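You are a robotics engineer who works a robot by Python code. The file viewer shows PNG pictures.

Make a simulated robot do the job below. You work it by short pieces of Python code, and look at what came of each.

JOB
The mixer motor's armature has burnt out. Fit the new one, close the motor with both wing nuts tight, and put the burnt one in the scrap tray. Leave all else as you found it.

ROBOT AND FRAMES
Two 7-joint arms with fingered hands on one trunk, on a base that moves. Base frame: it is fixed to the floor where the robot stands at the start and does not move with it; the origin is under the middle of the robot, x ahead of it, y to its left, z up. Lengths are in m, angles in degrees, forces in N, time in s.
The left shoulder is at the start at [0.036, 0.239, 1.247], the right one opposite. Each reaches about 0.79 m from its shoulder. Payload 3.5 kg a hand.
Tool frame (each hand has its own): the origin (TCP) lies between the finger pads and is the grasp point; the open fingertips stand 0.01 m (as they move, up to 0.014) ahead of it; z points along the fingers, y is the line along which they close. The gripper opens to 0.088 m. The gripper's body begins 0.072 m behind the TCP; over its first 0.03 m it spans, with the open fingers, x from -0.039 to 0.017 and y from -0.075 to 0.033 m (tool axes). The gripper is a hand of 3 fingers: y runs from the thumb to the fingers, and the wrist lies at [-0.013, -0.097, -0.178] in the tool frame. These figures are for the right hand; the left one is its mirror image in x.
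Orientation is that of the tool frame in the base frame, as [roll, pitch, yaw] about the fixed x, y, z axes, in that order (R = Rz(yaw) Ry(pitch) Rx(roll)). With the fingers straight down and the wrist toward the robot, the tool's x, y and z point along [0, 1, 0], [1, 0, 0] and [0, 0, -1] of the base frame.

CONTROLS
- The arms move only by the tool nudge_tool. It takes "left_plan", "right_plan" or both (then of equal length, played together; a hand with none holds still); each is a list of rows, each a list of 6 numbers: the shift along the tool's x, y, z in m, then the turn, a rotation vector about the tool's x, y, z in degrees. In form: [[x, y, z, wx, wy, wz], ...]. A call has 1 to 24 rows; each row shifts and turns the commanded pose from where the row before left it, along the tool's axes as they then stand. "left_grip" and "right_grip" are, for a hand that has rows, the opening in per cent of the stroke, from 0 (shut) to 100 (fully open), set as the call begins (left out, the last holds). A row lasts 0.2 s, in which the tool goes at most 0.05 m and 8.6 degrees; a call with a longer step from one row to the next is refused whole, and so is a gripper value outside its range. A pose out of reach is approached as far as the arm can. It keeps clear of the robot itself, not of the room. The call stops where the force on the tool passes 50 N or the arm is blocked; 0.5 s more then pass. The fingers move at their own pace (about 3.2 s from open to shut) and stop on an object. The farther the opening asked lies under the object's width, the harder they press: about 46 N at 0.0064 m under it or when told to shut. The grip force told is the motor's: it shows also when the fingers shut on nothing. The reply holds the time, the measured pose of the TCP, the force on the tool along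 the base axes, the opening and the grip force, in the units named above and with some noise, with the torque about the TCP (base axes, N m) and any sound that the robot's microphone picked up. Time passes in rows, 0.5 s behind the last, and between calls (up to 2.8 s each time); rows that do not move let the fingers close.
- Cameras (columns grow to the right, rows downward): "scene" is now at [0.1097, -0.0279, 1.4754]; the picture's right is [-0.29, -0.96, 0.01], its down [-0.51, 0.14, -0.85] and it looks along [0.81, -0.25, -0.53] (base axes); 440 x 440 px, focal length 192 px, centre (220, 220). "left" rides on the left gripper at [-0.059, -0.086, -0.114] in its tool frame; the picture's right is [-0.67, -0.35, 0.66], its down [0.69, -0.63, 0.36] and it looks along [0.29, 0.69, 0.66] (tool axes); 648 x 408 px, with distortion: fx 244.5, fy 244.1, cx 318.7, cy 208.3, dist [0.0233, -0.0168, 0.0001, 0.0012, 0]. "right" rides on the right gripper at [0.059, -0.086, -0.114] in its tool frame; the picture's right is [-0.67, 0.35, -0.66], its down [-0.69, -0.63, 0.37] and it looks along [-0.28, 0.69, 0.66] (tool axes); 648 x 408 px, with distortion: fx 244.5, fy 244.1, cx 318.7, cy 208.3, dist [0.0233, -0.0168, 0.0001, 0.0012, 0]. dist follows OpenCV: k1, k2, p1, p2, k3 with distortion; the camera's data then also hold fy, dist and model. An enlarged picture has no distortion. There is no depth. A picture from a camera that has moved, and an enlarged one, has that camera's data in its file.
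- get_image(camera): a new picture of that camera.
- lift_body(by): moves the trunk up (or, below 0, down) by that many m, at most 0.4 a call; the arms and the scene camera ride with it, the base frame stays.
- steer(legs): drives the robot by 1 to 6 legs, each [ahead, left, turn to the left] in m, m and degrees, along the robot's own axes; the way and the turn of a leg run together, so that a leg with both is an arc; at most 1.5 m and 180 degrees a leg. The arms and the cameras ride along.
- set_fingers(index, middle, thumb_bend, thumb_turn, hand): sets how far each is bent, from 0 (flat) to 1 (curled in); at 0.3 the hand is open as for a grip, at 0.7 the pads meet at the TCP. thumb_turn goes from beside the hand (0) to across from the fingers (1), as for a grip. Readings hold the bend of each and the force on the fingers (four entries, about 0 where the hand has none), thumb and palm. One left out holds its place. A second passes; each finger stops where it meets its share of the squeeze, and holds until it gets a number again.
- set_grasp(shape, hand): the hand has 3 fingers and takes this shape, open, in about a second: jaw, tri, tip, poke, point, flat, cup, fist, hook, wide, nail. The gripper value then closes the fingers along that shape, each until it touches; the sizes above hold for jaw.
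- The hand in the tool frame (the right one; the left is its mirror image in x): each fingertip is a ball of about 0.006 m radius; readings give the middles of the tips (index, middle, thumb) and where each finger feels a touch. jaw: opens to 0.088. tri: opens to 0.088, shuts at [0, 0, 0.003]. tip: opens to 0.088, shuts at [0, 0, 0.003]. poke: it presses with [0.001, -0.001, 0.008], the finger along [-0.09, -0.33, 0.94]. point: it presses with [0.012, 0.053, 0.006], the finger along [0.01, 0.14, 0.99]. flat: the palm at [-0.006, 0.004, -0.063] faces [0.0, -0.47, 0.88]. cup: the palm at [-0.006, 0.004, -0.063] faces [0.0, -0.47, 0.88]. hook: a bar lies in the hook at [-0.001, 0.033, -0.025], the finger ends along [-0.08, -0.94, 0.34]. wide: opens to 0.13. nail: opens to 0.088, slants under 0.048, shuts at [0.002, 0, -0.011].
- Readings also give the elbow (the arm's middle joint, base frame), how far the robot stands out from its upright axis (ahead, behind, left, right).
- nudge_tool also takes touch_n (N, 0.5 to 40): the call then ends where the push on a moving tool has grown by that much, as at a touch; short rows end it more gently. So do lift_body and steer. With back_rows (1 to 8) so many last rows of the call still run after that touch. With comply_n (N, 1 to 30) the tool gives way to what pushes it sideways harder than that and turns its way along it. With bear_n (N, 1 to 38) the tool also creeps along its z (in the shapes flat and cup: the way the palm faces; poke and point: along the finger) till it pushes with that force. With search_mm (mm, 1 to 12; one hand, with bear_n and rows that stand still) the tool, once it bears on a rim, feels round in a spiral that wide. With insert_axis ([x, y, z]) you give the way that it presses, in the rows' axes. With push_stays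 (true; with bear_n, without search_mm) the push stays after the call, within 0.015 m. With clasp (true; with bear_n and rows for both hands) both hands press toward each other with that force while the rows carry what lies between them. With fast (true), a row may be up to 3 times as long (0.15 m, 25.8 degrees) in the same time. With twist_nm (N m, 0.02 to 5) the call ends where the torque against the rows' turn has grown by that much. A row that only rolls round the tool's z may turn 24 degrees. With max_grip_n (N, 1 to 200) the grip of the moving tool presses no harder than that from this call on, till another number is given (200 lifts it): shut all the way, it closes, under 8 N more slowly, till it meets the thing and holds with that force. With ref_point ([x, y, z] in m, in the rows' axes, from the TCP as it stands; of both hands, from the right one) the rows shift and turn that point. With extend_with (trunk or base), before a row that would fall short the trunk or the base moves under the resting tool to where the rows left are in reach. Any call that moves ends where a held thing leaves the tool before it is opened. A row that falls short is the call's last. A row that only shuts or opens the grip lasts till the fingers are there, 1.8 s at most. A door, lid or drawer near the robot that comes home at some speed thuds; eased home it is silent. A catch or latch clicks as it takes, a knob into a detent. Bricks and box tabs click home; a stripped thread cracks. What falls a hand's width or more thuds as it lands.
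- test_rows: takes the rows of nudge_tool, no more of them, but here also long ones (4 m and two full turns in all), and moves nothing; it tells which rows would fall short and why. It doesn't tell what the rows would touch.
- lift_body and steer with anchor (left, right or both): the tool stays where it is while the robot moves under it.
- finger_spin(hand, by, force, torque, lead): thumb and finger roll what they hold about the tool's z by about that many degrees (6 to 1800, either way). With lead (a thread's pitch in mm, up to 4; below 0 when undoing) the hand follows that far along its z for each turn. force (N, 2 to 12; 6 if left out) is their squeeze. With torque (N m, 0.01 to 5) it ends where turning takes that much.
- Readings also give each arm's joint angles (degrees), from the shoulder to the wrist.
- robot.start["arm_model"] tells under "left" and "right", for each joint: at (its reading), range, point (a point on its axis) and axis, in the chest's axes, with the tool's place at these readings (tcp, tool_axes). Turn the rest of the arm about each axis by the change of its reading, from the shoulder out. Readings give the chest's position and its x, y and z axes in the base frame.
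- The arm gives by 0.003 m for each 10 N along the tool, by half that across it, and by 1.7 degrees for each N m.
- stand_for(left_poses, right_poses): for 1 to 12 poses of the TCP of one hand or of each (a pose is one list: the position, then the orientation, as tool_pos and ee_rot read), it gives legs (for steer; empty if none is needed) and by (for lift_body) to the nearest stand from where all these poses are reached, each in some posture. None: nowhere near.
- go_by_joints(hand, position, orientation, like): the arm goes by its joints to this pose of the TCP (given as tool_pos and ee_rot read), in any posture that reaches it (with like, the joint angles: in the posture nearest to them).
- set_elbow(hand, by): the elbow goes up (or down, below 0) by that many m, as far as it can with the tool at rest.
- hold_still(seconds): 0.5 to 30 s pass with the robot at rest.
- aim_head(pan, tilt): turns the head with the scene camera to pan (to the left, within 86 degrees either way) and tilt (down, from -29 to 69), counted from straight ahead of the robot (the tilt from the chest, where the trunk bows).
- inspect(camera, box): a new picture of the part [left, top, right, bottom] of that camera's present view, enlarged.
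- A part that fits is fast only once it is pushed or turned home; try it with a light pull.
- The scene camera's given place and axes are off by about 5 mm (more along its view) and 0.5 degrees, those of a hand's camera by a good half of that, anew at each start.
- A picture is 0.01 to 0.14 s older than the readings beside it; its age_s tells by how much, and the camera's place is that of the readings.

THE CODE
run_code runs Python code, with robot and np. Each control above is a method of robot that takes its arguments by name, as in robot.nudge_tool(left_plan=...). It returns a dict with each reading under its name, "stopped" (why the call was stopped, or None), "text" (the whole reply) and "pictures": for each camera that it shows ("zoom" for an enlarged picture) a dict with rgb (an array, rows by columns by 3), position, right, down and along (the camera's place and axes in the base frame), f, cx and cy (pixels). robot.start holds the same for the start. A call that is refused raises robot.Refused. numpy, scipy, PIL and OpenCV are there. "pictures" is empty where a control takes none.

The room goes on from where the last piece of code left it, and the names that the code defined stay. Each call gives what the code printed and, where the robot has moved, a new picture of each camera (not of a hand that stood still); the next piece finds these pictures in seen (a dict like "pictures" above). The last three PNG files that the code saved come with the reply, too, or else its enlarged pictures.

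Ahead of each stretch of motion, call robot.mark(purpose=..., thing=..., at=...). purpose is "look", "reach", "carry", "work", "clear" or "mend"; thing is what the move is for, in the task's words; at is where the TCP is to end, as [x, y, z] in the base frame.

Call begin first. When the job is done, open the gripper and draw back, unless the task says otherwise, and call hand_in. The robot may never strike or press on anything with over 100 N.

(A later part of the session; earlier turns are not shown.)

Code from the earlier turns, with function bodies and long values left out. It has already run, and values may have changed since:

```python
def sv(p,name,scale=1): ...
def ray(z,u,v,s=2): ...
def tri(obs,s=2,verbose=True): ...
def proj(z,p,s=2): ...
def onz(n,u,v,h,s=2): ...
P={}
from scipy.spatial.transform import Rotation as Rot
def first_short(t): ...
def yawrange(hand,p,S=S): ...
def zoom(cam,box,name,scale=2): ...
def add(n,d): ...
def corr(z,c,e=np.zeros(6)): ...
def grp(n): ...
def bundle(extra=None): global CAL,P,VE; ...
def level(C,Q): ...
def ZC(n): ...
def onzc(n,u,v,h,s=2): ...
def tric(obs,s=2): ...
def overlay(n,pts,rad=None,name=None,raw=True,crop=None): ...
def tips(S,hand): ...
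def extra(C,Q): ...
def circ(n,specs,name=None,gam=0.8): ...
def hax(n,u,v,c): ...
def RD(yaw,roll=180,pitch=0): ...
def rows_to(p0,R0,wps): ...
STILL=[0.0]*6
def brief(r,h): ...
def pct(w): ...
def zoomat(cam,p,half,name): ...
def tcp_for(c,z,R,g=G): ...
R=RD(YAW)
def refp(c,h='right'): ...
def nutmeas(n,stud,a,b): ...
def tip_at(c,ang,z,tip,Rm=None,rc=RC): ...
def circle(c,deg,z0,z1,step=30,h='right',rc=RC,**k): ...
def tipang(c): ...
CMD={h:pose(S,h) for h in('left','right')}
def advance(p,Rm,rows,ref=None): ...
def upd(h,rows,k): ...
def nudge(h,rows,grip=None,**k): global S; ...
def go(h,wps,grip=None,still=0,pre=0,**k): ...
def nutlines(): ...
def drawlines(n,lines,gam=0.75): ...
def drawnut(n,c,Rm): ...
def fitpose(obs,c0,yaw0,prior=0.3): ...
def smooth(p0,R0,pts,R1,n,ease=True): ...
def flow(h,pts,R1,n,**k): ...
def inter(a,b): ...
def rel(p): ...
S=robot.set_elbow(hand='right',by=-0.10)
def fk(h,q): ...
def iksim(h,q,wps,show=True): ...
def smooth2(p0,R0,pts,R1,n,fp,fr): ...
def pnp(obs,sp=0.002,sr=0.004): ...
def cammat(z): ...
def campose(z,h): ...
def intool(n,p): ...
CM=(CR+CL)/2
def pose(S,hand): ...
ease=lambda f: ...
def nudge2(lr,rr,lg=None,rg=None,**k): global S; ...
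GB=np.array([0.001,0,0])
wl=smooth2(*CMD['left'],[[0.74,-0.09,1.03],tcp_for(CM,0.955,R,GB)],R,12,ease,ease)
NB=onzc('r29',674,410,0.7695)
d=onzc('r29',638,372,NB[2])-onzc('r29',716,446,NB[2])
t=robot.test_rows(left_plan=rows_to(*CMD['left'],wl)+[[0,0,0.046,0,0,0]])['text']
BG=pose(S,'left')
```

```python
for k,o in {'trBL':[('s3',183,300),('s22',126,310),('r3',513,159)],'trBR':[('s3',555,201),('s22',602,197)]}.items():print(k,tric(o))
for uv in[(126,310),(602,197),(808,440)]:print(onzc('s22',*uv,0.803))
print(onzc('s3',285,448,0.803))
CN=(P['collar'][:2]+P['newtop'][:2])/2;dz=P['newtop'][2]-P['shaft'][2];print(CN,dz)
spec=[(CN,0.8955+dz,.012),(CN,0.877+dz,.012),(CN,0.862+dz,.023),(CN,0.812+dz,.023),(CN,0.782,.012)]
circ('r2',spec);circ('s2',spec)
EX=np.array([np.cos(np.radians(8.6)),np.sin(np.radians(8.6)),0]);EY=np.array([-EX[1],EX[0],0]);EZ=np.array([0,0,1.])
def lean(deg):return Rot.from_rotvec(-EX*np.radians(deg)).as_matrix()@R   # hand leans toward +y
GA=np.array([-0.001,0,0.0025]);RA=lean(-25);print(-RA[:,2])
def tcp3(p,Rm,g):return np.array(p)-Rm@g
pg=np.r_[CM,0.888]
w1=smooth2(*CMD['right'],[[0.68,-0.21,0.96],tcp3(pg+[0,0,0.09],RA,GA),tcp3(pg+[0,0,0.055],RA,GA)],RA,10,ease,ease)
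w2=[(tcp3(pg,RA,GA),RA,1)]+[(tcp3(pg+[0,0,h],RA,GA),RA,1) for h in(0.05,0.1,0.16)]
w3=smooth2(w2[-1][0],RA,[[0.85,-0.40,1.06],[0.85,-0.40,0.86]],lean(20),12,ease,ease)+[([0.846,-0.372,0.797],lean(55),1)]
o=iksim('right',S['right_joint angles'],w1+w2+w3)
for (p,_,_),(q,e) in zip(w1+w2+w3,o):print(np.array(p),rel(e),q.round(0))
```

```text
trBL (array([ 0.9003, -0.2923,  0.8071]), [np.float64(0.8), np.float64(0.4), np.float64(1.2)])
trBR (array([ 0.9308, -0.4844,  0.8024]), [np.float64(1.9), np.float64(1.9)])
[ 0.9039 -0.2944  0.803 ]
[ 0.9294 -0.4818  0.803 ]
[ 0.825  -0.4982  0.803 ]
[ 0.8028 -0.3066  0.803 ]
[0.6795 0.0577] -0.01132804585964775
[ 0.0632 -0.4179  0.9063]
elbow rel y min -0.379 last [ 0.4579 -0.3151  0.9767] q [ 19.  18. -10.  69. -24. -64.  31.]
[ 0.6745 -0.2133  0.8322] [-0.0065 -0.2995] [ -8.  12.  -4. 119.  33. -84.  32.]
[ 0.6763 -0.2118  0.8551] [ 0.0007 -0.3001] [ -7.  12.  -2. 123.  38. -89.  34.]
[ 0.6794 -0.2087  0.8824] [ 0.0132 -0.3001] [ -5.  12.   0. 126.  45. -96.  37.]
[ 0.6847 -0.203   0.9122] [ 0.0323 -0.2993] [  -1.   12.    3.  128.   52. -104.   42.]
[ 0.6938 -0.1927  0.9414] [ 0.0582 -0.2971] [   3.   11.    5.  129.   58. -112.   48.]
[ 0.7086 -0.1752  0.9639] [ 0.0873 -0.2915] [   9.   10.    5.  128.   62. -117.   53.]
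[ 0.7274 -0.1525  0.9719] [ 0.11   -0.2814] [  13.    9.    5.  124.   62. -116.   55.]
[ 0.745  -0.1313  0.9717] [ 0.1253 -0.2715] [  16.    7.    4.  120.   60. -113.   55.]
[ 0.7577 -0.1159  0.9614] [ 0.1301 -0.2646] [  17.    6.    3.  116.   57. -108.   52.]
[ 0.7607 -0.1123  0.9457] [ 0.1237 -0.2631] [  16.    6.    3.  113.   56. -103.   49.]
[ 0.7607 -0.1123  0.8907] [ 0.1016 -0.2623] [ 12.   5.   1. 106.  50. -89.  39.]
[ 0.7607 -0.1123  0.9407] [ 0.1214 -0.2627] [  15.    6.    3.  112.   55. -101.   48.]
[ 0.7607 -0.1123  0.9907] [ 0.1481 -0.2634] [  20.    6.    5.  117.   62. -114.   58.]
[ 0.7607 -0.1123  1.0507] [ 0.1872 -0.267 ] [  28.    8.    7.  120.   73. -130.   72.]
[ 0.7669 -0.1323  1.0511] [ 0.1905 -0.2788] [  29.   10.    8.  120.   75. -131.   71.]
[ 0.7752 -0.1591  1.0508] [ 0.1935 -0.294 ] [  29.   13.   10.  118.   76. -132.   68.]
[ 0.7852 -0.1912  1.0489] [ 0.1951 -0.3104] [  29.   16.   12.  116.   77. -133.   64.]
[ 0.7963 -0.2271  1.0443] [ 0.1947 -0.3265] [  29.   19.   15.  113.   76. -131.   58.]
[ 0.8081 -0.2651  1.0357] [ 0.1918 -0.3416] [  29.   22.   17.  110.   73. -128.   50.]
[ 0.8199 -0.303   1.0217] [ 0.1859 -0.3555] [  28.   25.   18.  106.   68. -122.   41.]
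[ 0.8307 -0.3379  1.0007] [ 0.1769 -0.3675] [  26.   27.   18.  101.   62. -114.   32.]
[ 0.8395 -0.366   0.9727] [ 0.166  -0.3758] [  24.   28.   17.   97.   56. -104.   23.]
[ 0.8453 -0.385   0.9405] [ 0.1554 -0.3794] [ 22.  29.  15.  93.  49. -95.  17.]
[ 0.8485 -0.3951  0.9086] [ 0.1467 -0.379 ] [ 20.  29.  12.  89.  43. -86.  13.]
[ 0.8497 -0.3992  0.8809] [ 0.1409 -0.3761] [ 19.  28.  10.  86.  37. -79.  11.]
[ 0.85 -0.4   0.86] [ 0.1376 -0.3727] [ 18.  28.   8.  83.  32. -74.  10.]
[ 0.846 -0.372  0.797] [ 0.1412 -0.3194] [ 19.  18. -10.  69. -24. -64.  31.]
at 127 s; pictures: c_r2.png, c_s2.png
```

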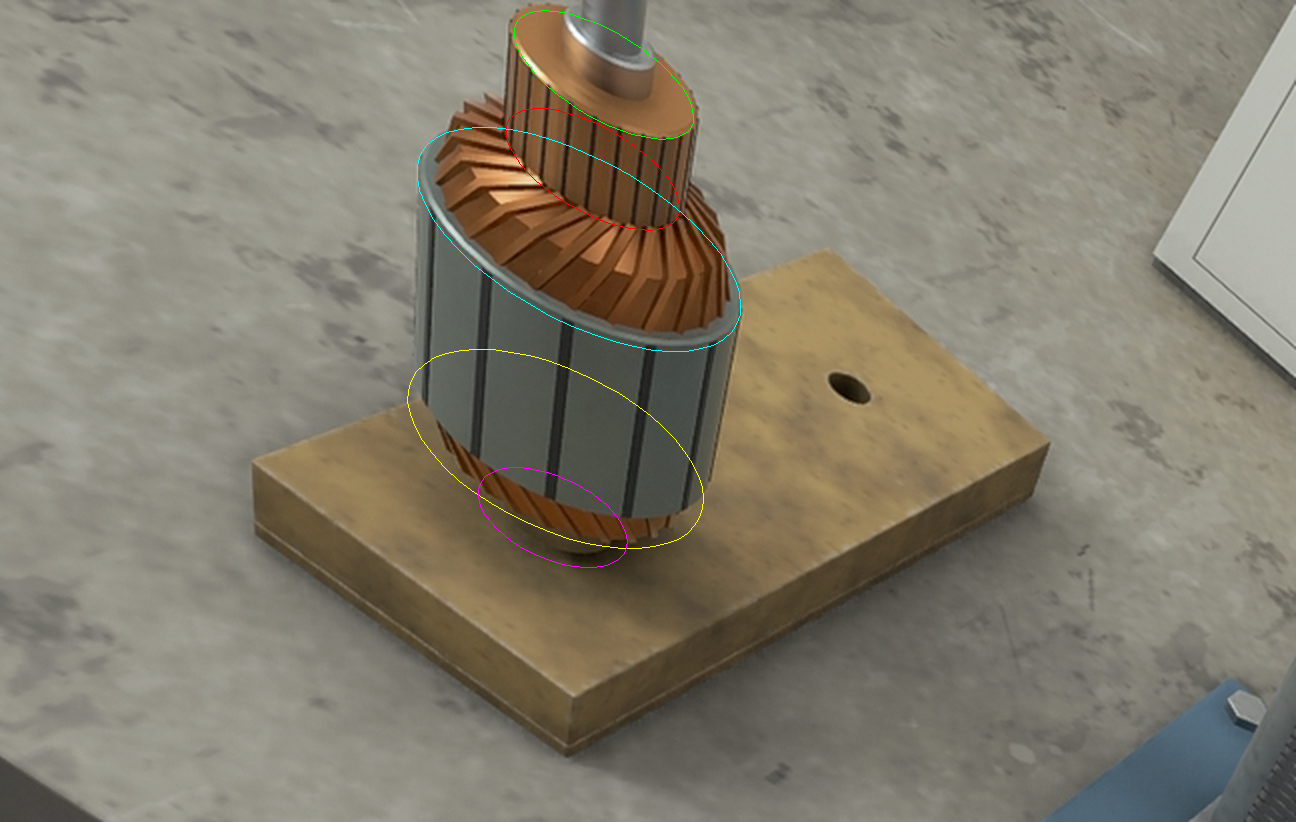

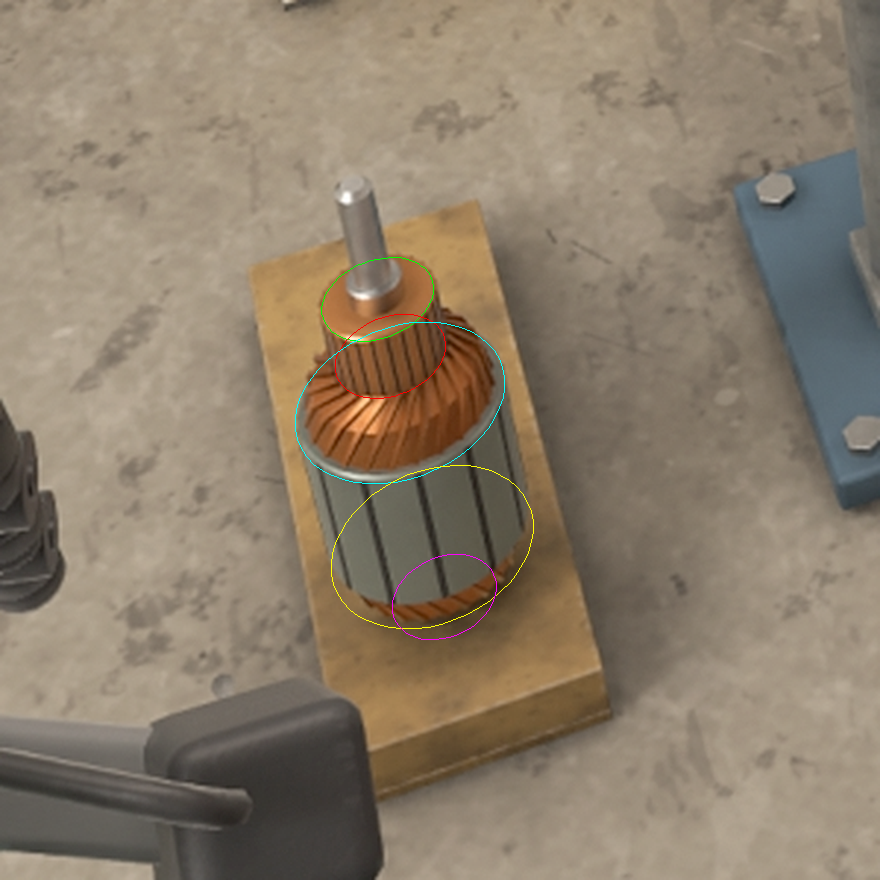

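```python
wl=smooth2(*CMD['left'],[[0.76,-0.113,1.0],[0.74,0.24,1.0]],RD(55),15,lambda f:np.interp(f,[0,2/15,4/15,12/15,1],[0,.05,.17,.9,1]),lambda f:ease(np.clip((f-0.2)/0.8,0,1)))
lr=rows_to(*CMD['left'],wl)+[STILL]*2;rr=[STILL]*7+rows_to(*CMD['right'],w1)
t=robot.test_rows(left_plan=lr,right_plan=rr)['text'];print(t)
if t.startswith('every'):
    robot.mark(purpose='reach',thing='burnt armature',at=list(tcp3(pg,RA,GA)))
    nudge2(lr,rr,rg=pct(0.036))
    zoomat('right',pg,90,'r34')
    overlay('r34',tips(S,'right')+[P[k] for k in('studR','studL','shaft','statFR','statFL','boltFR')],[.0052,.0052,.0062]+[.002]*6,raw=False)
```

```text
every row is in reach
left fingertips at the last pose, as now bent (base frame): [[0.75, 0.226, 0.996], [0.759, 0.238, 0.996], [0.724, 0.25, 0.997]]
right fingertips at the last pose, as now bent (base frame): [[0.778, -0.104, 0.945], [0.78, -0.117, 0.938], [0.744, -0.114, 0.943]]
t 131.4 stopped None | pos [0.7387, 0.2412, 0.9992] [179.9, 0.3, 55.4] F [-0.3, 0.2, -0.8] T [0.04, -0.02, -0.01] open 0.0218 gf 17.7 ff [10.5, 5.8, 0.0, 0.1, 16.3, 0.1] tips [[-0.005, 0.0167, 0.0037], [0.0096, 0.018, 0.003], [0.0002, -0.018, 0.0019]] elbow [0.4511, 0.4809, 1.2622] q [73.4, 69.9, -80.9, 107.3, 88.2, -43.2, 28.0]
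   * left_touch: [[-0.0052, 0.0129, 0.0029], [0.01, 0.0147, 0.0034], [-0.0001, -0.0135, 0.0022]]
   * left joints allow a turn about the tool's z of: [120.0, -100.0]
   * right joints allow a turn about the tool's z of: [50.0, -280.0]
   * stops so far: 1
   dev mm [-1.3  1.2 -0.6] deg [-0.1 -0.3 -0.4]
t 131.4 stopped None | pos [0.7627, -0.1126, 0.9456] [180.0, -24.7, 98.8] F [0.3, -0.8, -1.3] T [0.01, 0.0, 0.0] open 0.0366 gf 0.0 ff [0.1, 0.0, 0.1, 0.0, 0.0, 0.1] tips [[0.0042, 0.0231, 0.0031], [-0.0096, 0.0236, 0.0024], [0.0002, -0.0255, 0.0015]] elbow [0.4408, -0.296, 0.9647] q [15.6, 12.9, -1.8, 113.6, 58.1, -98.9, 53.7]
   * left_touch: [[-0.0052, 0.0129, 0.0029], [0.01, 0.0147, 0.0034], [-0.0001, -0.0135, 0.0022]]
   * left joints allow a turn about the tool's z of: [120.0, -100.0]
   * right joints allow a turn about the tool's z of: [50.0, -280.0]
   * stops so far: 1
   dev mm [ 2.  -0.2  0.3] deg [ 0.1 -0.3 -0.2]
r34 (411, 648, 3) 560.8
at 131 s; pictures: scene, right, left, r34.png, o_r34.png
```

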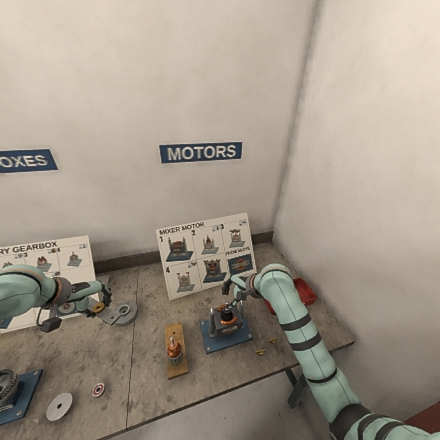

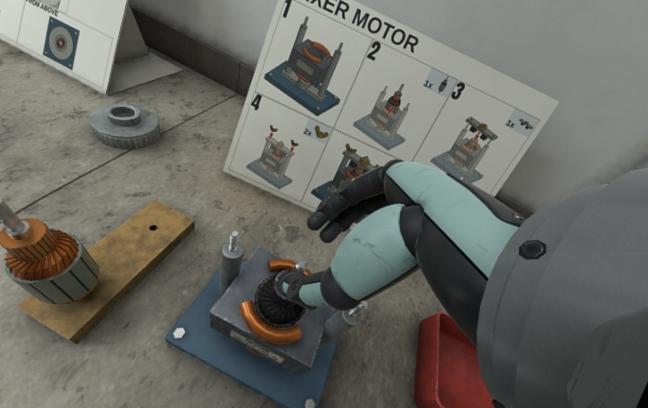

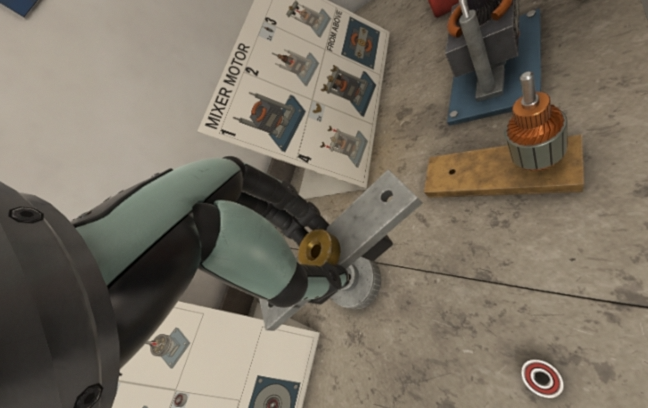

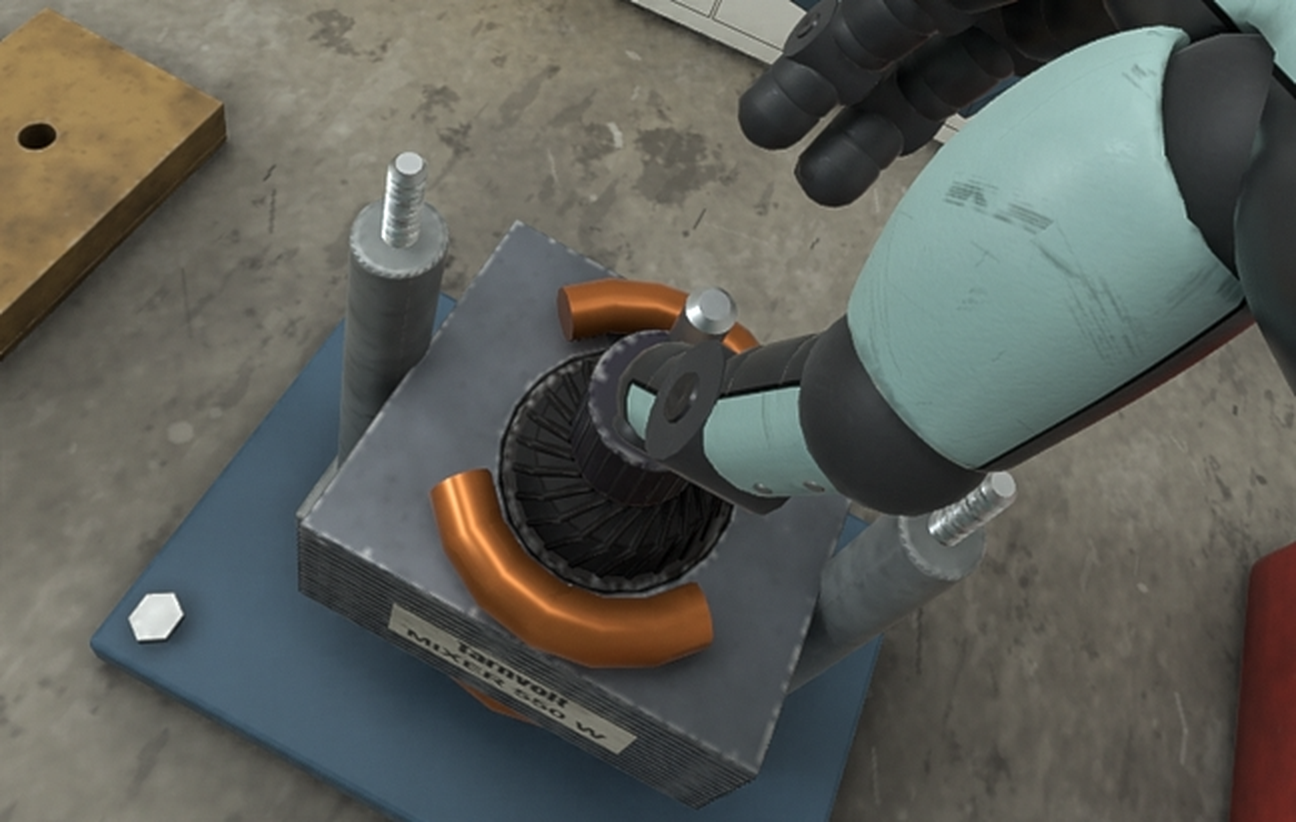

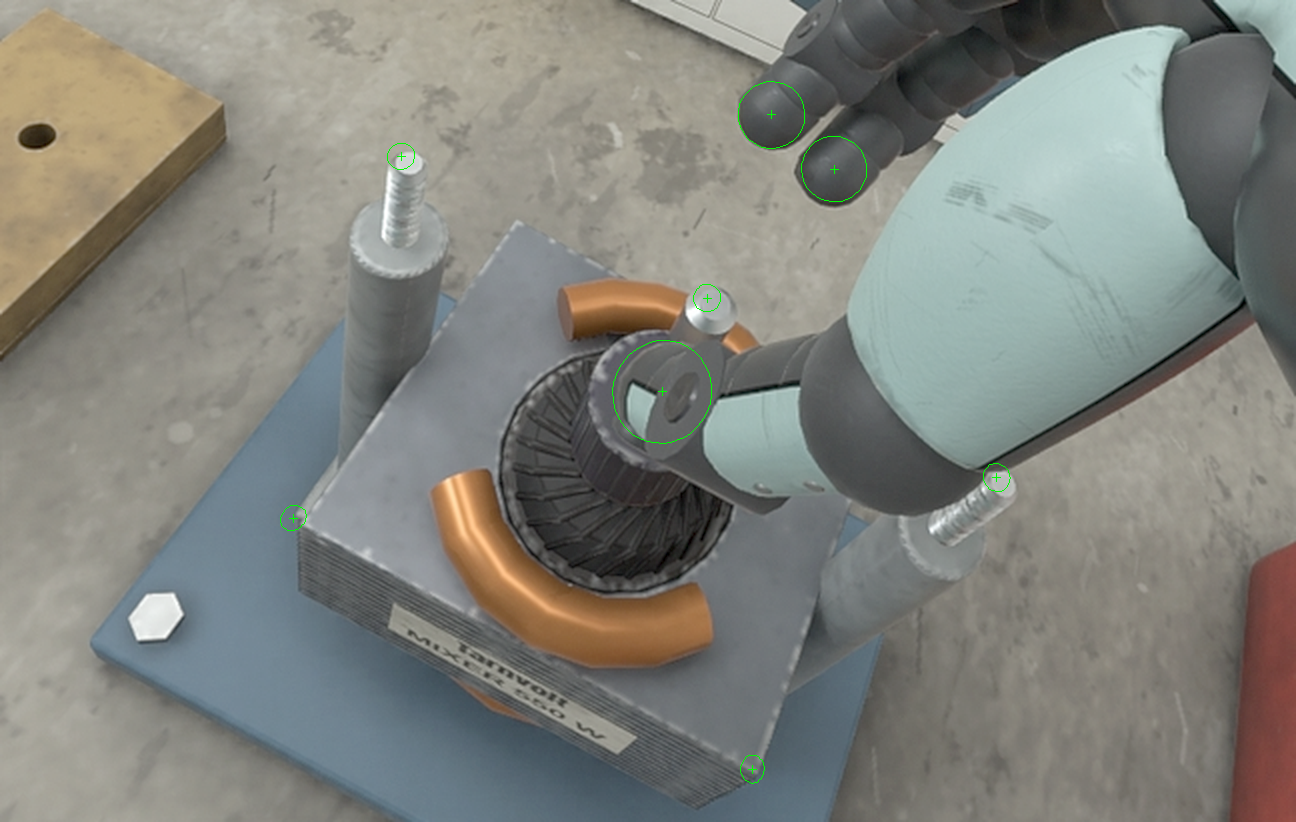

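```python
go('right',[(tcp3(pg+[-0.0007,-0.0004,0.02],RA,GA),RA,3),(tcp3(pg+[-0.0007,-0.0004,0],RA,GA),RA,4)])
print(tips(S,'right'))
zoomat('right',pg,90,'r35');zoomat('scene',pg,25,'s35')
```

```text
t 133.2 stopped None | pos [0.7617, -0.1115, 0.8908] [179.9, -24.7, 98.8] F [-0.1, 0.1, 0.6] T [0.01, 0.01, -0.01] open 0.0366 gf 0.0 ff [0.1, 0.1, 0.0, 0.0, 0.1, 0.0] tips [[0.0042, 0.0231, 0.0031], [-0.0096, 0.0236, 0.0024], [0.0002, -0.0255, 0.0015]] elbow [0.4181, -0.2997, 0.9574] q [11.4, 13.4, -4.7, 107.4, 52.4, -85.3, 45.5]
   * left_touch: [[-0.0044, 0.0138, 0.0031], [0.0085, 0.0139, 0.0025], [-0.0011, -0.014, 0.0029]]
   * right joints allow a turn about the tool's z of: [50.0, -270.0]
   * stops so far: 1
   dev mm [ 1.7  1.2 -0.1] deg [-0.  -0.3 -0.2]
[array([ 0.7838, -0.1029,  0.8898]), array([ 0.7862, -0.1155,  0.8846]), array([ 0.7364, -0.1146,  0.8895])]
r35 (411, 648, 3) 559.5
s35 (440, 440, 3) 1688.6
at 133 s; pictures: scene, right, r35.png, s35.png
```

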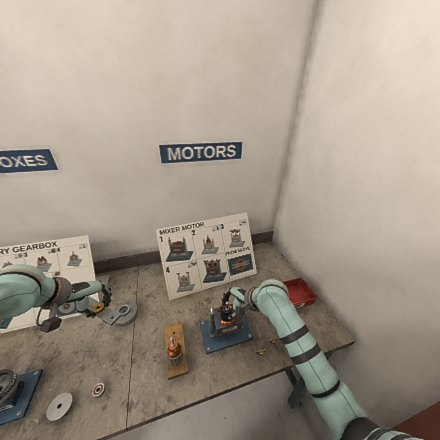

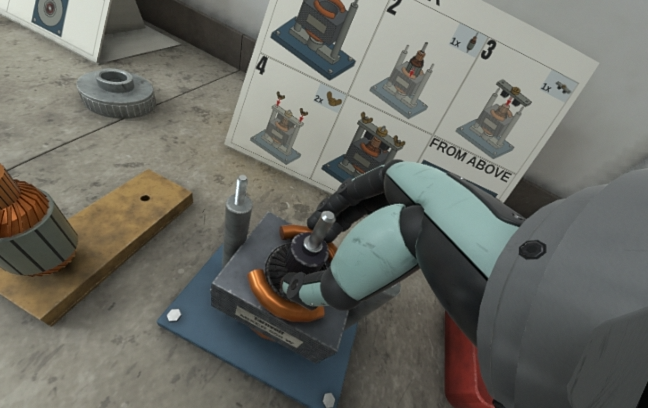

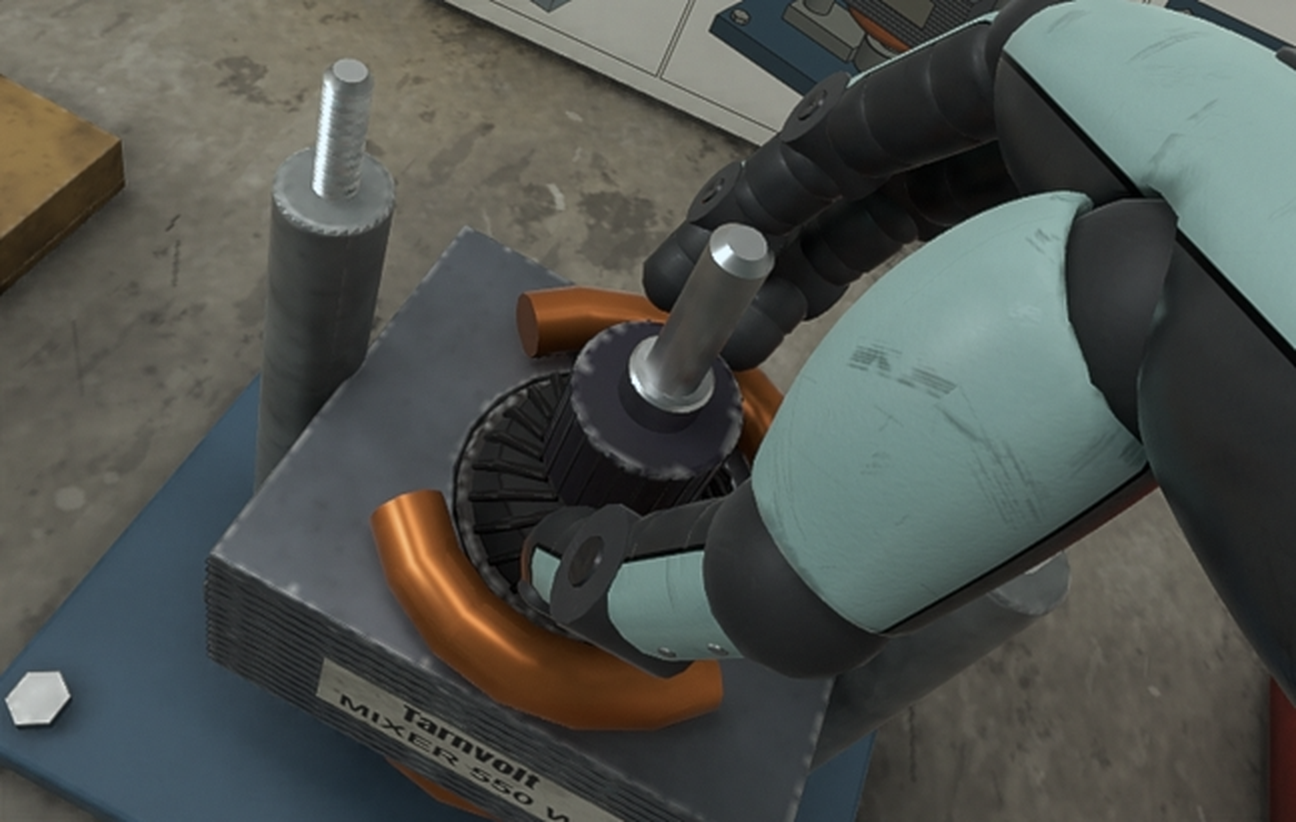

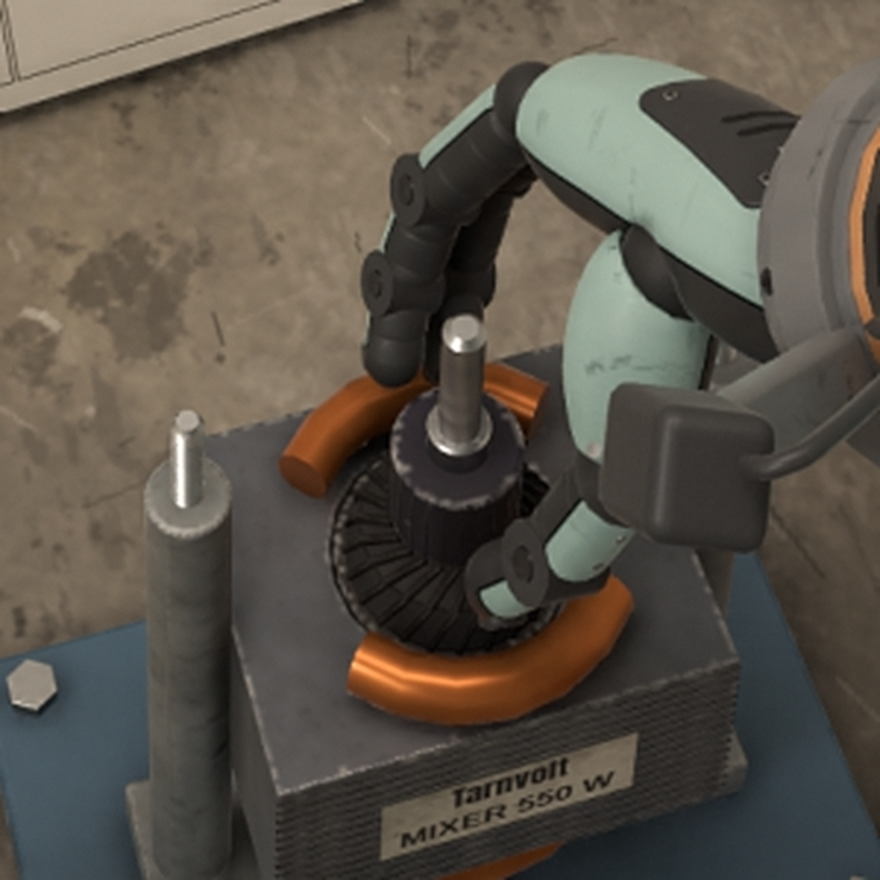

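```python
p0=CMD['right'][0]
go('right',[(p0+[0,-0.0006,-0.0008],RA,1)],still=5,grip=0,max_grip_n=42)
AG=pose(S,'right');print(AG[0]);zoom('right',[250,190,370,320],'r36')
robot.mark(purpose='carry',thing='burnt armature',at=[0.862,-0.365,0.795])
p0=CMD['right'][0]
go('right',[(p0+[0,0,0.025],RA,6)],touch_n=20)
zoom('right',[250,190,370,320],'r37')
```

```text
t 134.9 stopped None | pos [0.7605, -0.1137, 0.8882] [180.0, -24.6, 98.8] F [-0.6, -1.6, 0.7] T [-0.01, 0.0, -0.02] open 0.0171 gf 29.3 ff [15.8, 10.6, 0.1, 0.1, 25.9, 0.0] tips [[0.0058, 0.016, 0.0034], [-0.0086, 0.014, 0.0028], [0.0001, -0.0153, 0.0021]] elbow [0.4181, -0.2997, 0.9574] q [11.4, 13.4, -4.7, 107.1, 52.4, -84.9, 45.1]
   * left_mean force: [-0.12, -0.07, -1.09]
   * left_touch: [[-0.005, 0.0133, 0.0037], [0.0089, 0.0141, 0.0031], [-0.0006, -0.0141, 0.0017]]
   * right_mean force: [0.15, -0.19, 0.14]
   * right_touch: [[0.0051, 0.0128, 0.0036], [-0.0064, 0.0115, 0.0074], [-0.0004, -0.0121, 0.0023]]
   * right joints allow a turn about the tool's z of: [50.0, -270.0]
   * stops so far: 1
   dev mm [ 0.1 -0.5 -1.9] deg [ 0.1 -0.4 -0.2]
[ 0.7605 -0.1137  0.8882]
r36 (411, 648, 3) 773.6
t 137.1 stopped None | pos [0.7618, -0.1134, 0.9148] [179.9, -25.0, 98.8] F [0.2, -1.1, -7.6] T [-0.04, 0.01, 0.04] open 0.0142 gf 42.8 ff [24.3, 14.3, 0.0, 0.0, 37.1, 0.0] tips [[0.0051, 0.015, 0.0027], [-0.0086, 0.014, 0.0028], [-0.0009, -0.0143, 0.0018]] elbow [0.4233, -0.3043, 0.9617] q [12.7, 14.2, -4.0, 110.5, 55.2, -90.3, 49.4]
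   * left_touch: [[-0.0055, 0.0139, 0.0033], [0.0085, 0.0136, 0.0034], [-0.0015, -0.0143, 0.0021]]
   * right_touch: [[0.0051, 0.0134, 0.0029], [-0.0066, 0.0115, 0.006], [-0.001, -0.01, 0.0025]]
   * right joints allow a turn about the tool's z of: [50.0, -270.0]
   * stops so far: 1
   dev mm [ 1.2 -0.1  2.8] deg [-0.   0.  -0.2]
r37 (411, 648, 3) 773.6
at 137 s; pictures: scene, right, r36.png, r37.png
```

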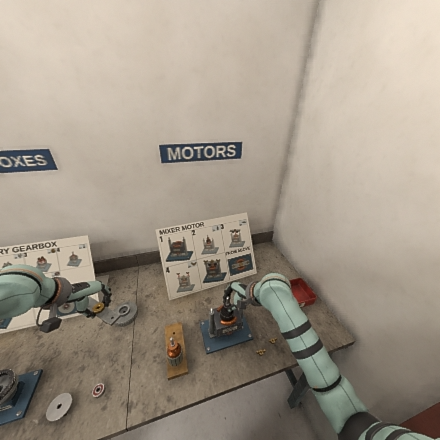

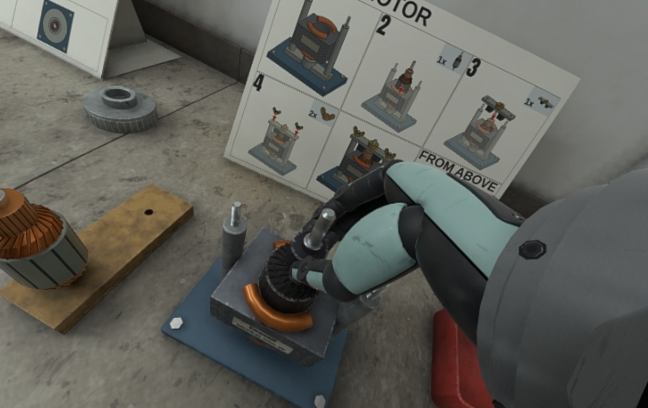

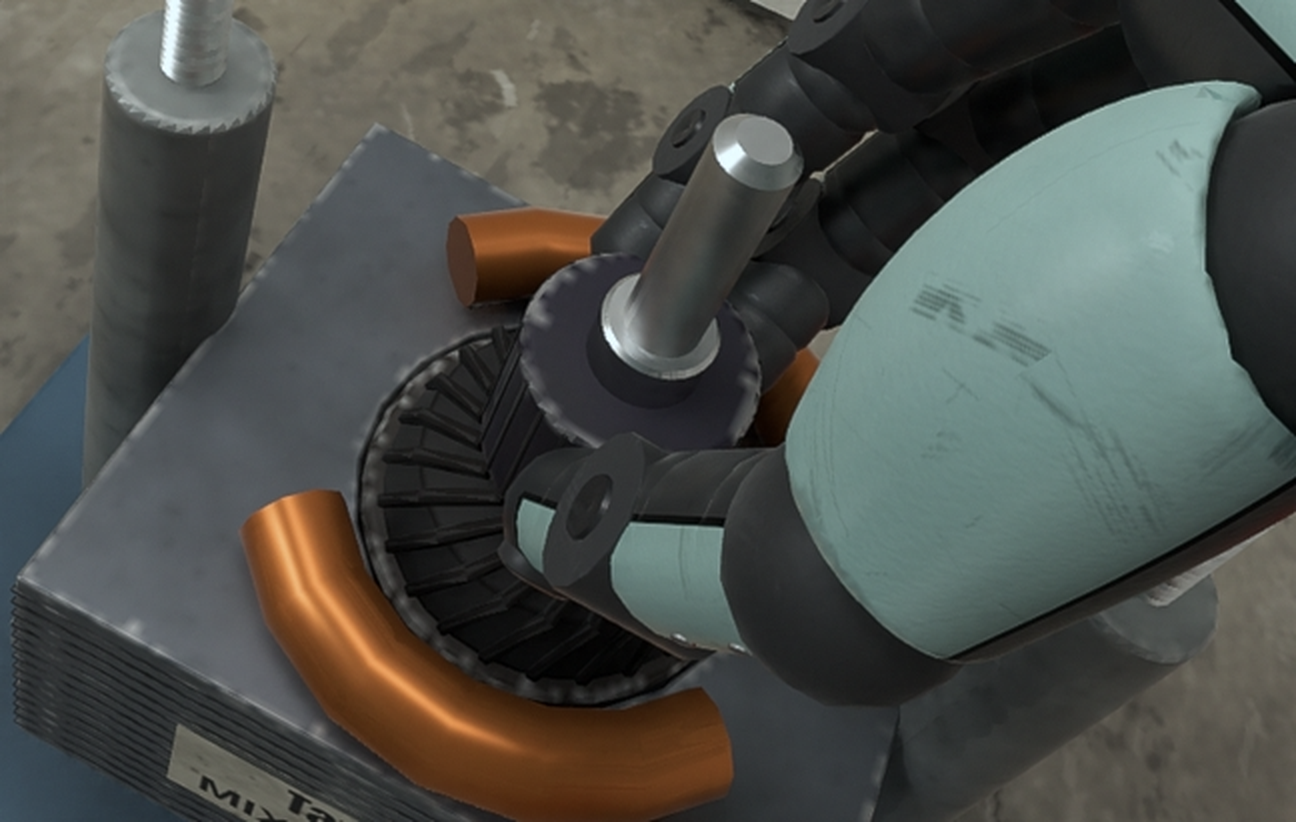

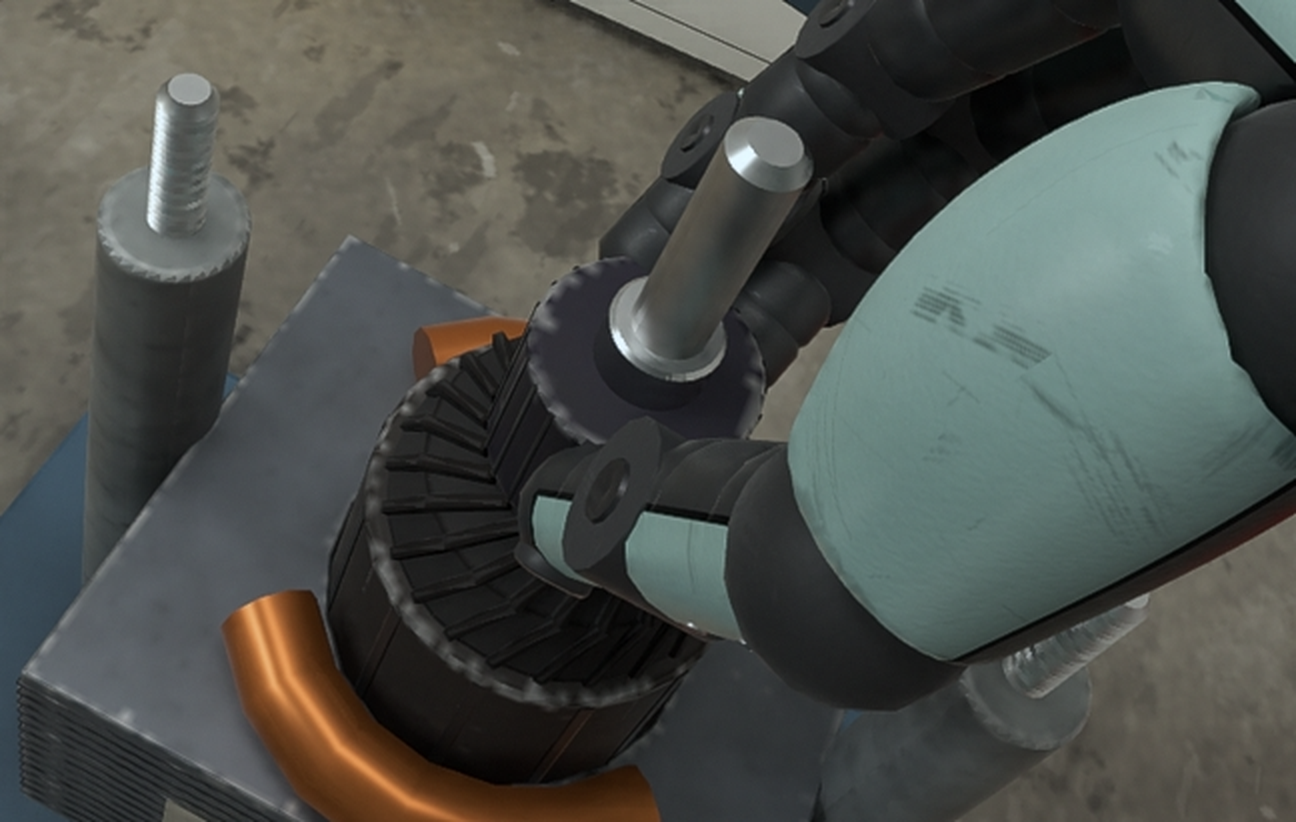

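```python
p0=CMD['right'][0]
go('right',[(p0+[-0.0006,0.0003,0.03],RA,3),(p0+[-0.0006,0.0003,0.138],RA,5)])
pt=pose(S,'right')[0]
zoomat('scene',pt-[0,0,0.06],38,'s38');zoom('right',[200,190,370,380],'r38');zoom('left',[420,0,560,110],'l38')
```

```text
t 139.2 stopped None | pos [0.7592, -0.1129, 1.0514] [-179.8, -25.0, 98.2] F [0.0, -0.7, -7.9] T [-0.02, 0.0, 0.03] open 0.0141 gf 42.3 ff [25.8, 13.2, 0.0, 0.0, 38.0, 0.0] tips [[0.0051, 0.015, 0.0027], [-0.0086, 0.014, 0.0028], [0.001, -0.0151, 0.002]] elbow [0.504, -0.3136, 1.0019] q [27.6, 20.4, -0.7, 121.8, 76.9, -121.3, 78.4]
   * left_touch: [[-0.0056, 0.0135, 0.0026], [0.0087, 0.0135, 0.0031], [-0.0001, -0.0137, 0.0022]]
   * right_touch: [[0.005, 0.0122, 0.003], [-0.0062, 0.0112, 0.0063], [0.0021, -0.0122, 0.002]]
   * right joints allow a turn about the tool's z of: [30.0, -130.0]
   * stops so far: 1
   dev mm [-1.1  0.   0.6] deg [0.  0.  0.4]
s38 (440, 440, 3) 1111.0
r38 (411, 648, 3) 530.8
l38 (411, 648, 3) 890.4
at 139 s; pictures: scene, right, s38.png, r38.png, l38.png
```

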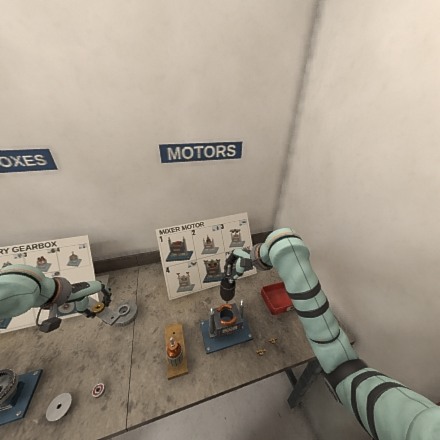

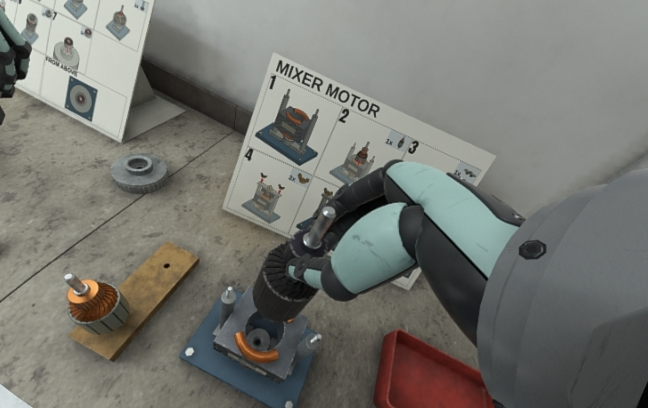

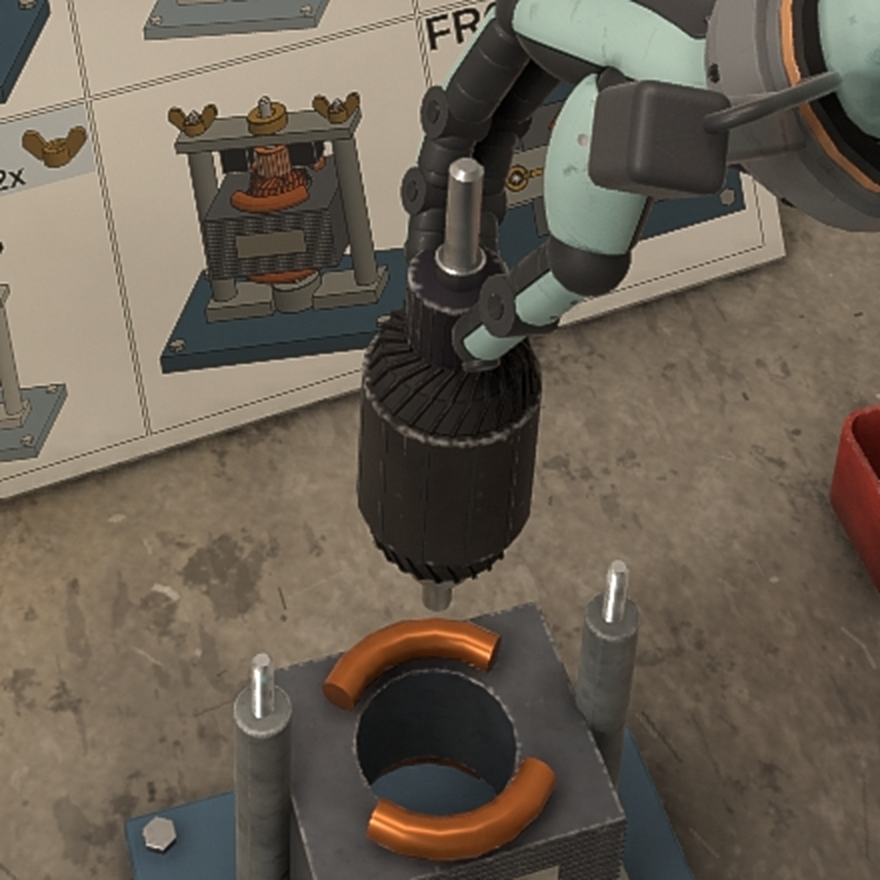

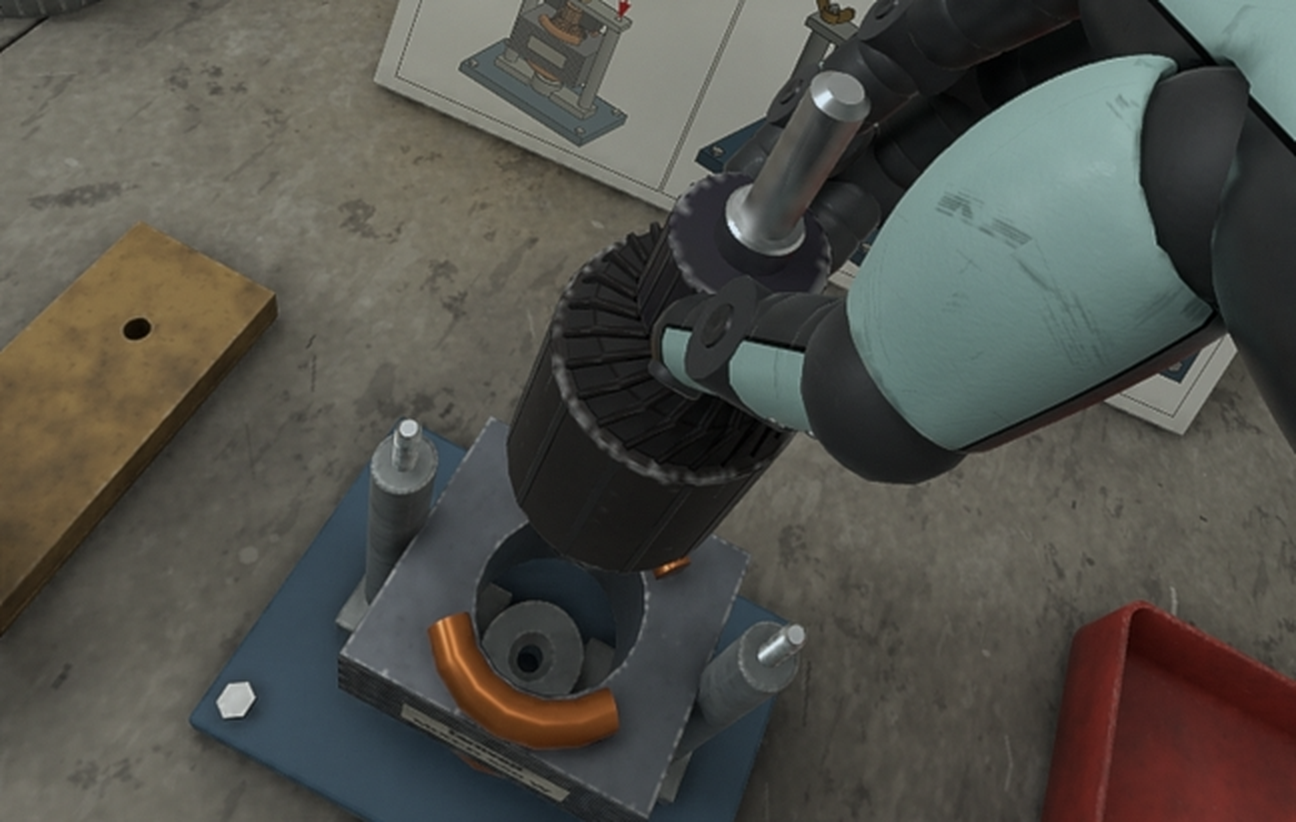

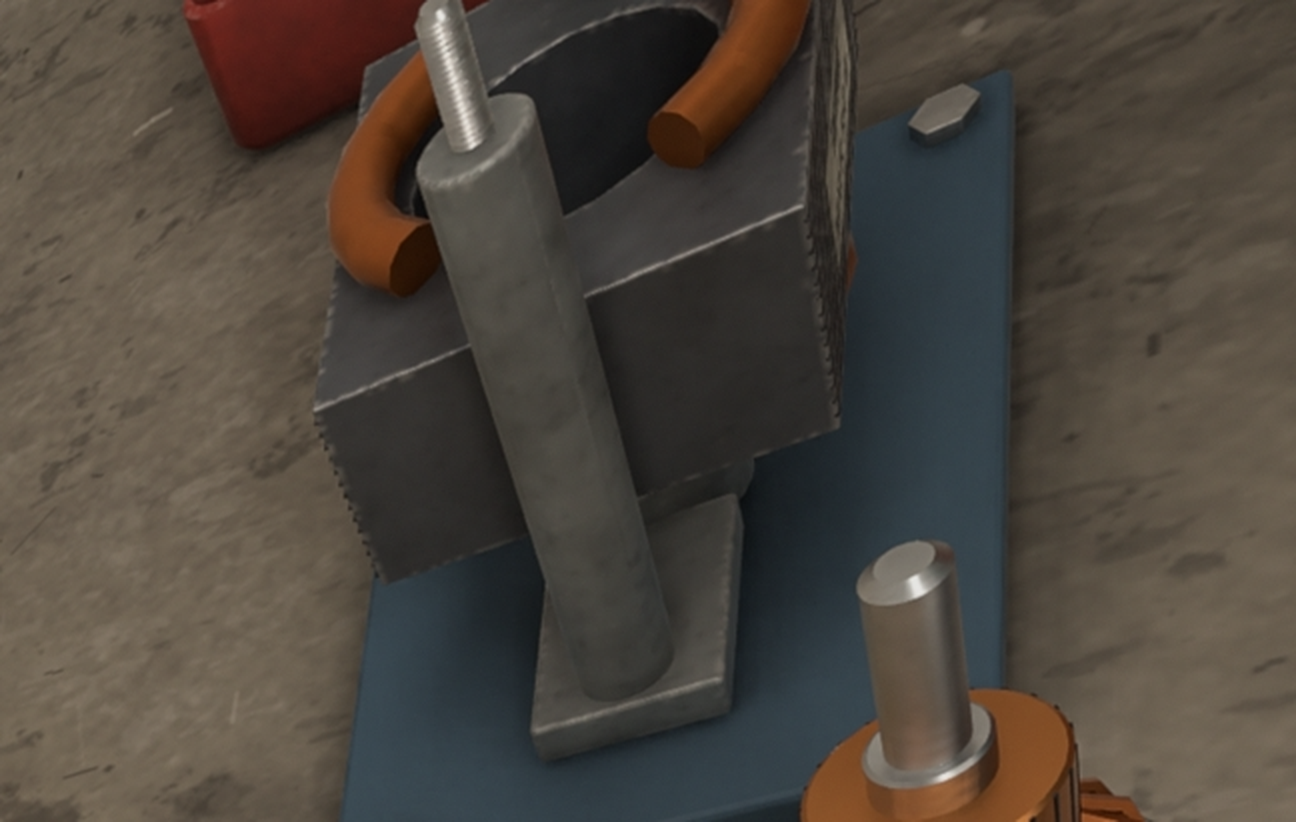

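```python
pt,Rt=pose(S,'right');gp=pt+Rt@GA;print(gp,hax('s38',465,166,gp),hax('s38',436,601,gp),'bearing',hax('r38',531,652,CM))
LT=gp[2]-hax('s38',436,601,gp)[0];print('grip to tip',LT)
TC=np.array([0.865,-0.3953,0.765]);tipxy=TC-0.074*EY
def laypose(al,lift=0.0):
    a=np.radians(al);ax=EY*np.sin(a)+EZ*np.cos(a)
    hz=max(LT*np.cos(a)+0.003*np.sin(a),0.068*np.cos(a)+0.0228*np.sin(a),0.079*np.cos(a)+0.017*np.sin(a))
    g=tipxy+EY*LT*np.sin(a)+EZ*(hz+lift);Rm=lean(al-25);return tcp3(g,Rm,GA),Rm
p30,R30=laypose(30,0.012);print(p30,laypose(80)[0])
w3=smooth2(*CMD['right'],[[0.85,-0.36,1.05],p30+[0,0,0.09],p30],R30,16,ease,lambda f:ease(np.clip((f-0.3)/0.7,0,1)))
w4=[laypose(a)+(1,) for a in np.arange(30,81,5)]
o=iksim('right',S['right_joint angles'],w3+w4);print([rel(e).round(2) for _,e in o])
t=robot.test_rows(right_plan=rows_to(*CMD['right'],w3+w4[::2]))['text'];print(t)
if t.startswith('every') and min(rel(e)[1] for _,e in o)>-0.435 and 0.1<LT<0.12:
    go('right',w3)
    zoom('right',[200,190,370,380],'r39');zoomat('scene',TC+[0,0,0.05],40,'s39')
```

```text
[ 0.7592 -0.1128  1.0487] (np.float64(1.0944), array([0.0007, 0.0029])) (np.float64(0.9302), array([0.0009, 0.0038])) bearing (np.float64(0.8027), array([ 0.0001, -0.0009]))
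grip to tip 0.1185116260745106
[ 0.867  -0.4087  0.8835] [ 0.8582 -0.3505  0.7999]
elbow rel y min -0.406 last [ 0.4713 -0.2993  0.9782] q [ 21.  16. -10.  67. -25. -65.  31.]
[array([ 0.19, -0.33]), array([ 0.19, -0.34]), array([ 0.18, -0.35]), array([ 0.18, -0.36]), array([ 0.18, -0.37]), array([ 0.18, -0.38]), array([ 0.18, -0.39]), array([ 0.19, -0.4 ]), array([ 0.19, -0.4 ]), array([ 0.19, -0.41]), array([ 0.19, -0.4 ]), array([ 0.18, -0.4 ]), array([ 0.18, -0.4 ]), array([ 0.17, -0.39]), array([ 0.17, -0.39]), array([ 0.17, -0.38]), array([ 0.16, -0.38]), array([ 0.16, -0.37]), array([ 0.16, -0.37]), array([ 0.15, -0.36]), array([ 0.15, -0.35]), array([ 0.15, -0.34]), array([ 0.15, -0.33]), array([ 0.15, -0.33]), array([ 0.15, -0.32]), array([ 0.15, -0.31]), array([ 0.16, -0.31])]
every row is in reach
right fingertips at the last pose, as now bent (base frame): [[0.873, -0.348, 0.792], [0.873, -0.356, 0.804], [0.844, -0.354, 0.796]]
t 143.0 stopped None | pos [0.8669, -0.4094, 0.8811] [-179.8, 4.9, 98.3] F [0.6, 0.3, -5.7] T [0.0, -0.05, 0.02] open 0.0116 gf 42.1 ff [30.3, 0.1, 0.0, 0.0, 29.3, 0.1] tips [[0.0048, 0.019, 0.0032], [-0.009, -0.0045, -0.0064], [0.0031, -0.0101, -0.0005]] elbow [0.4892, -0.3783, 1.0176] q [23.2, 30.6, 16.0, 76.2, 51.6, -80.0, 5.8]
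   * left_touch: [[-0.0043, 0.0148, 0.0029], [0.0094, 0.0137, 0.0027], [-0.0005, -0.0144, 0.0017]]
   * right_touch: [[0.0052, 0.0167, 0.0038], -, [0.0038, -0.0068, 0.0009]]
   * right joints allow a turn about the tool's z of: [120.0, -60.0]
   * stops so far: 1
   dev mm [-0.2 -0.8 -0.7] deg [0.2 0.1 0.3]
r39 (411, 648, 3) 530.8
s39 (440, 440, 3) 1055.4
at 143 s; pictures: scene, right, r39.png, s39.png
```

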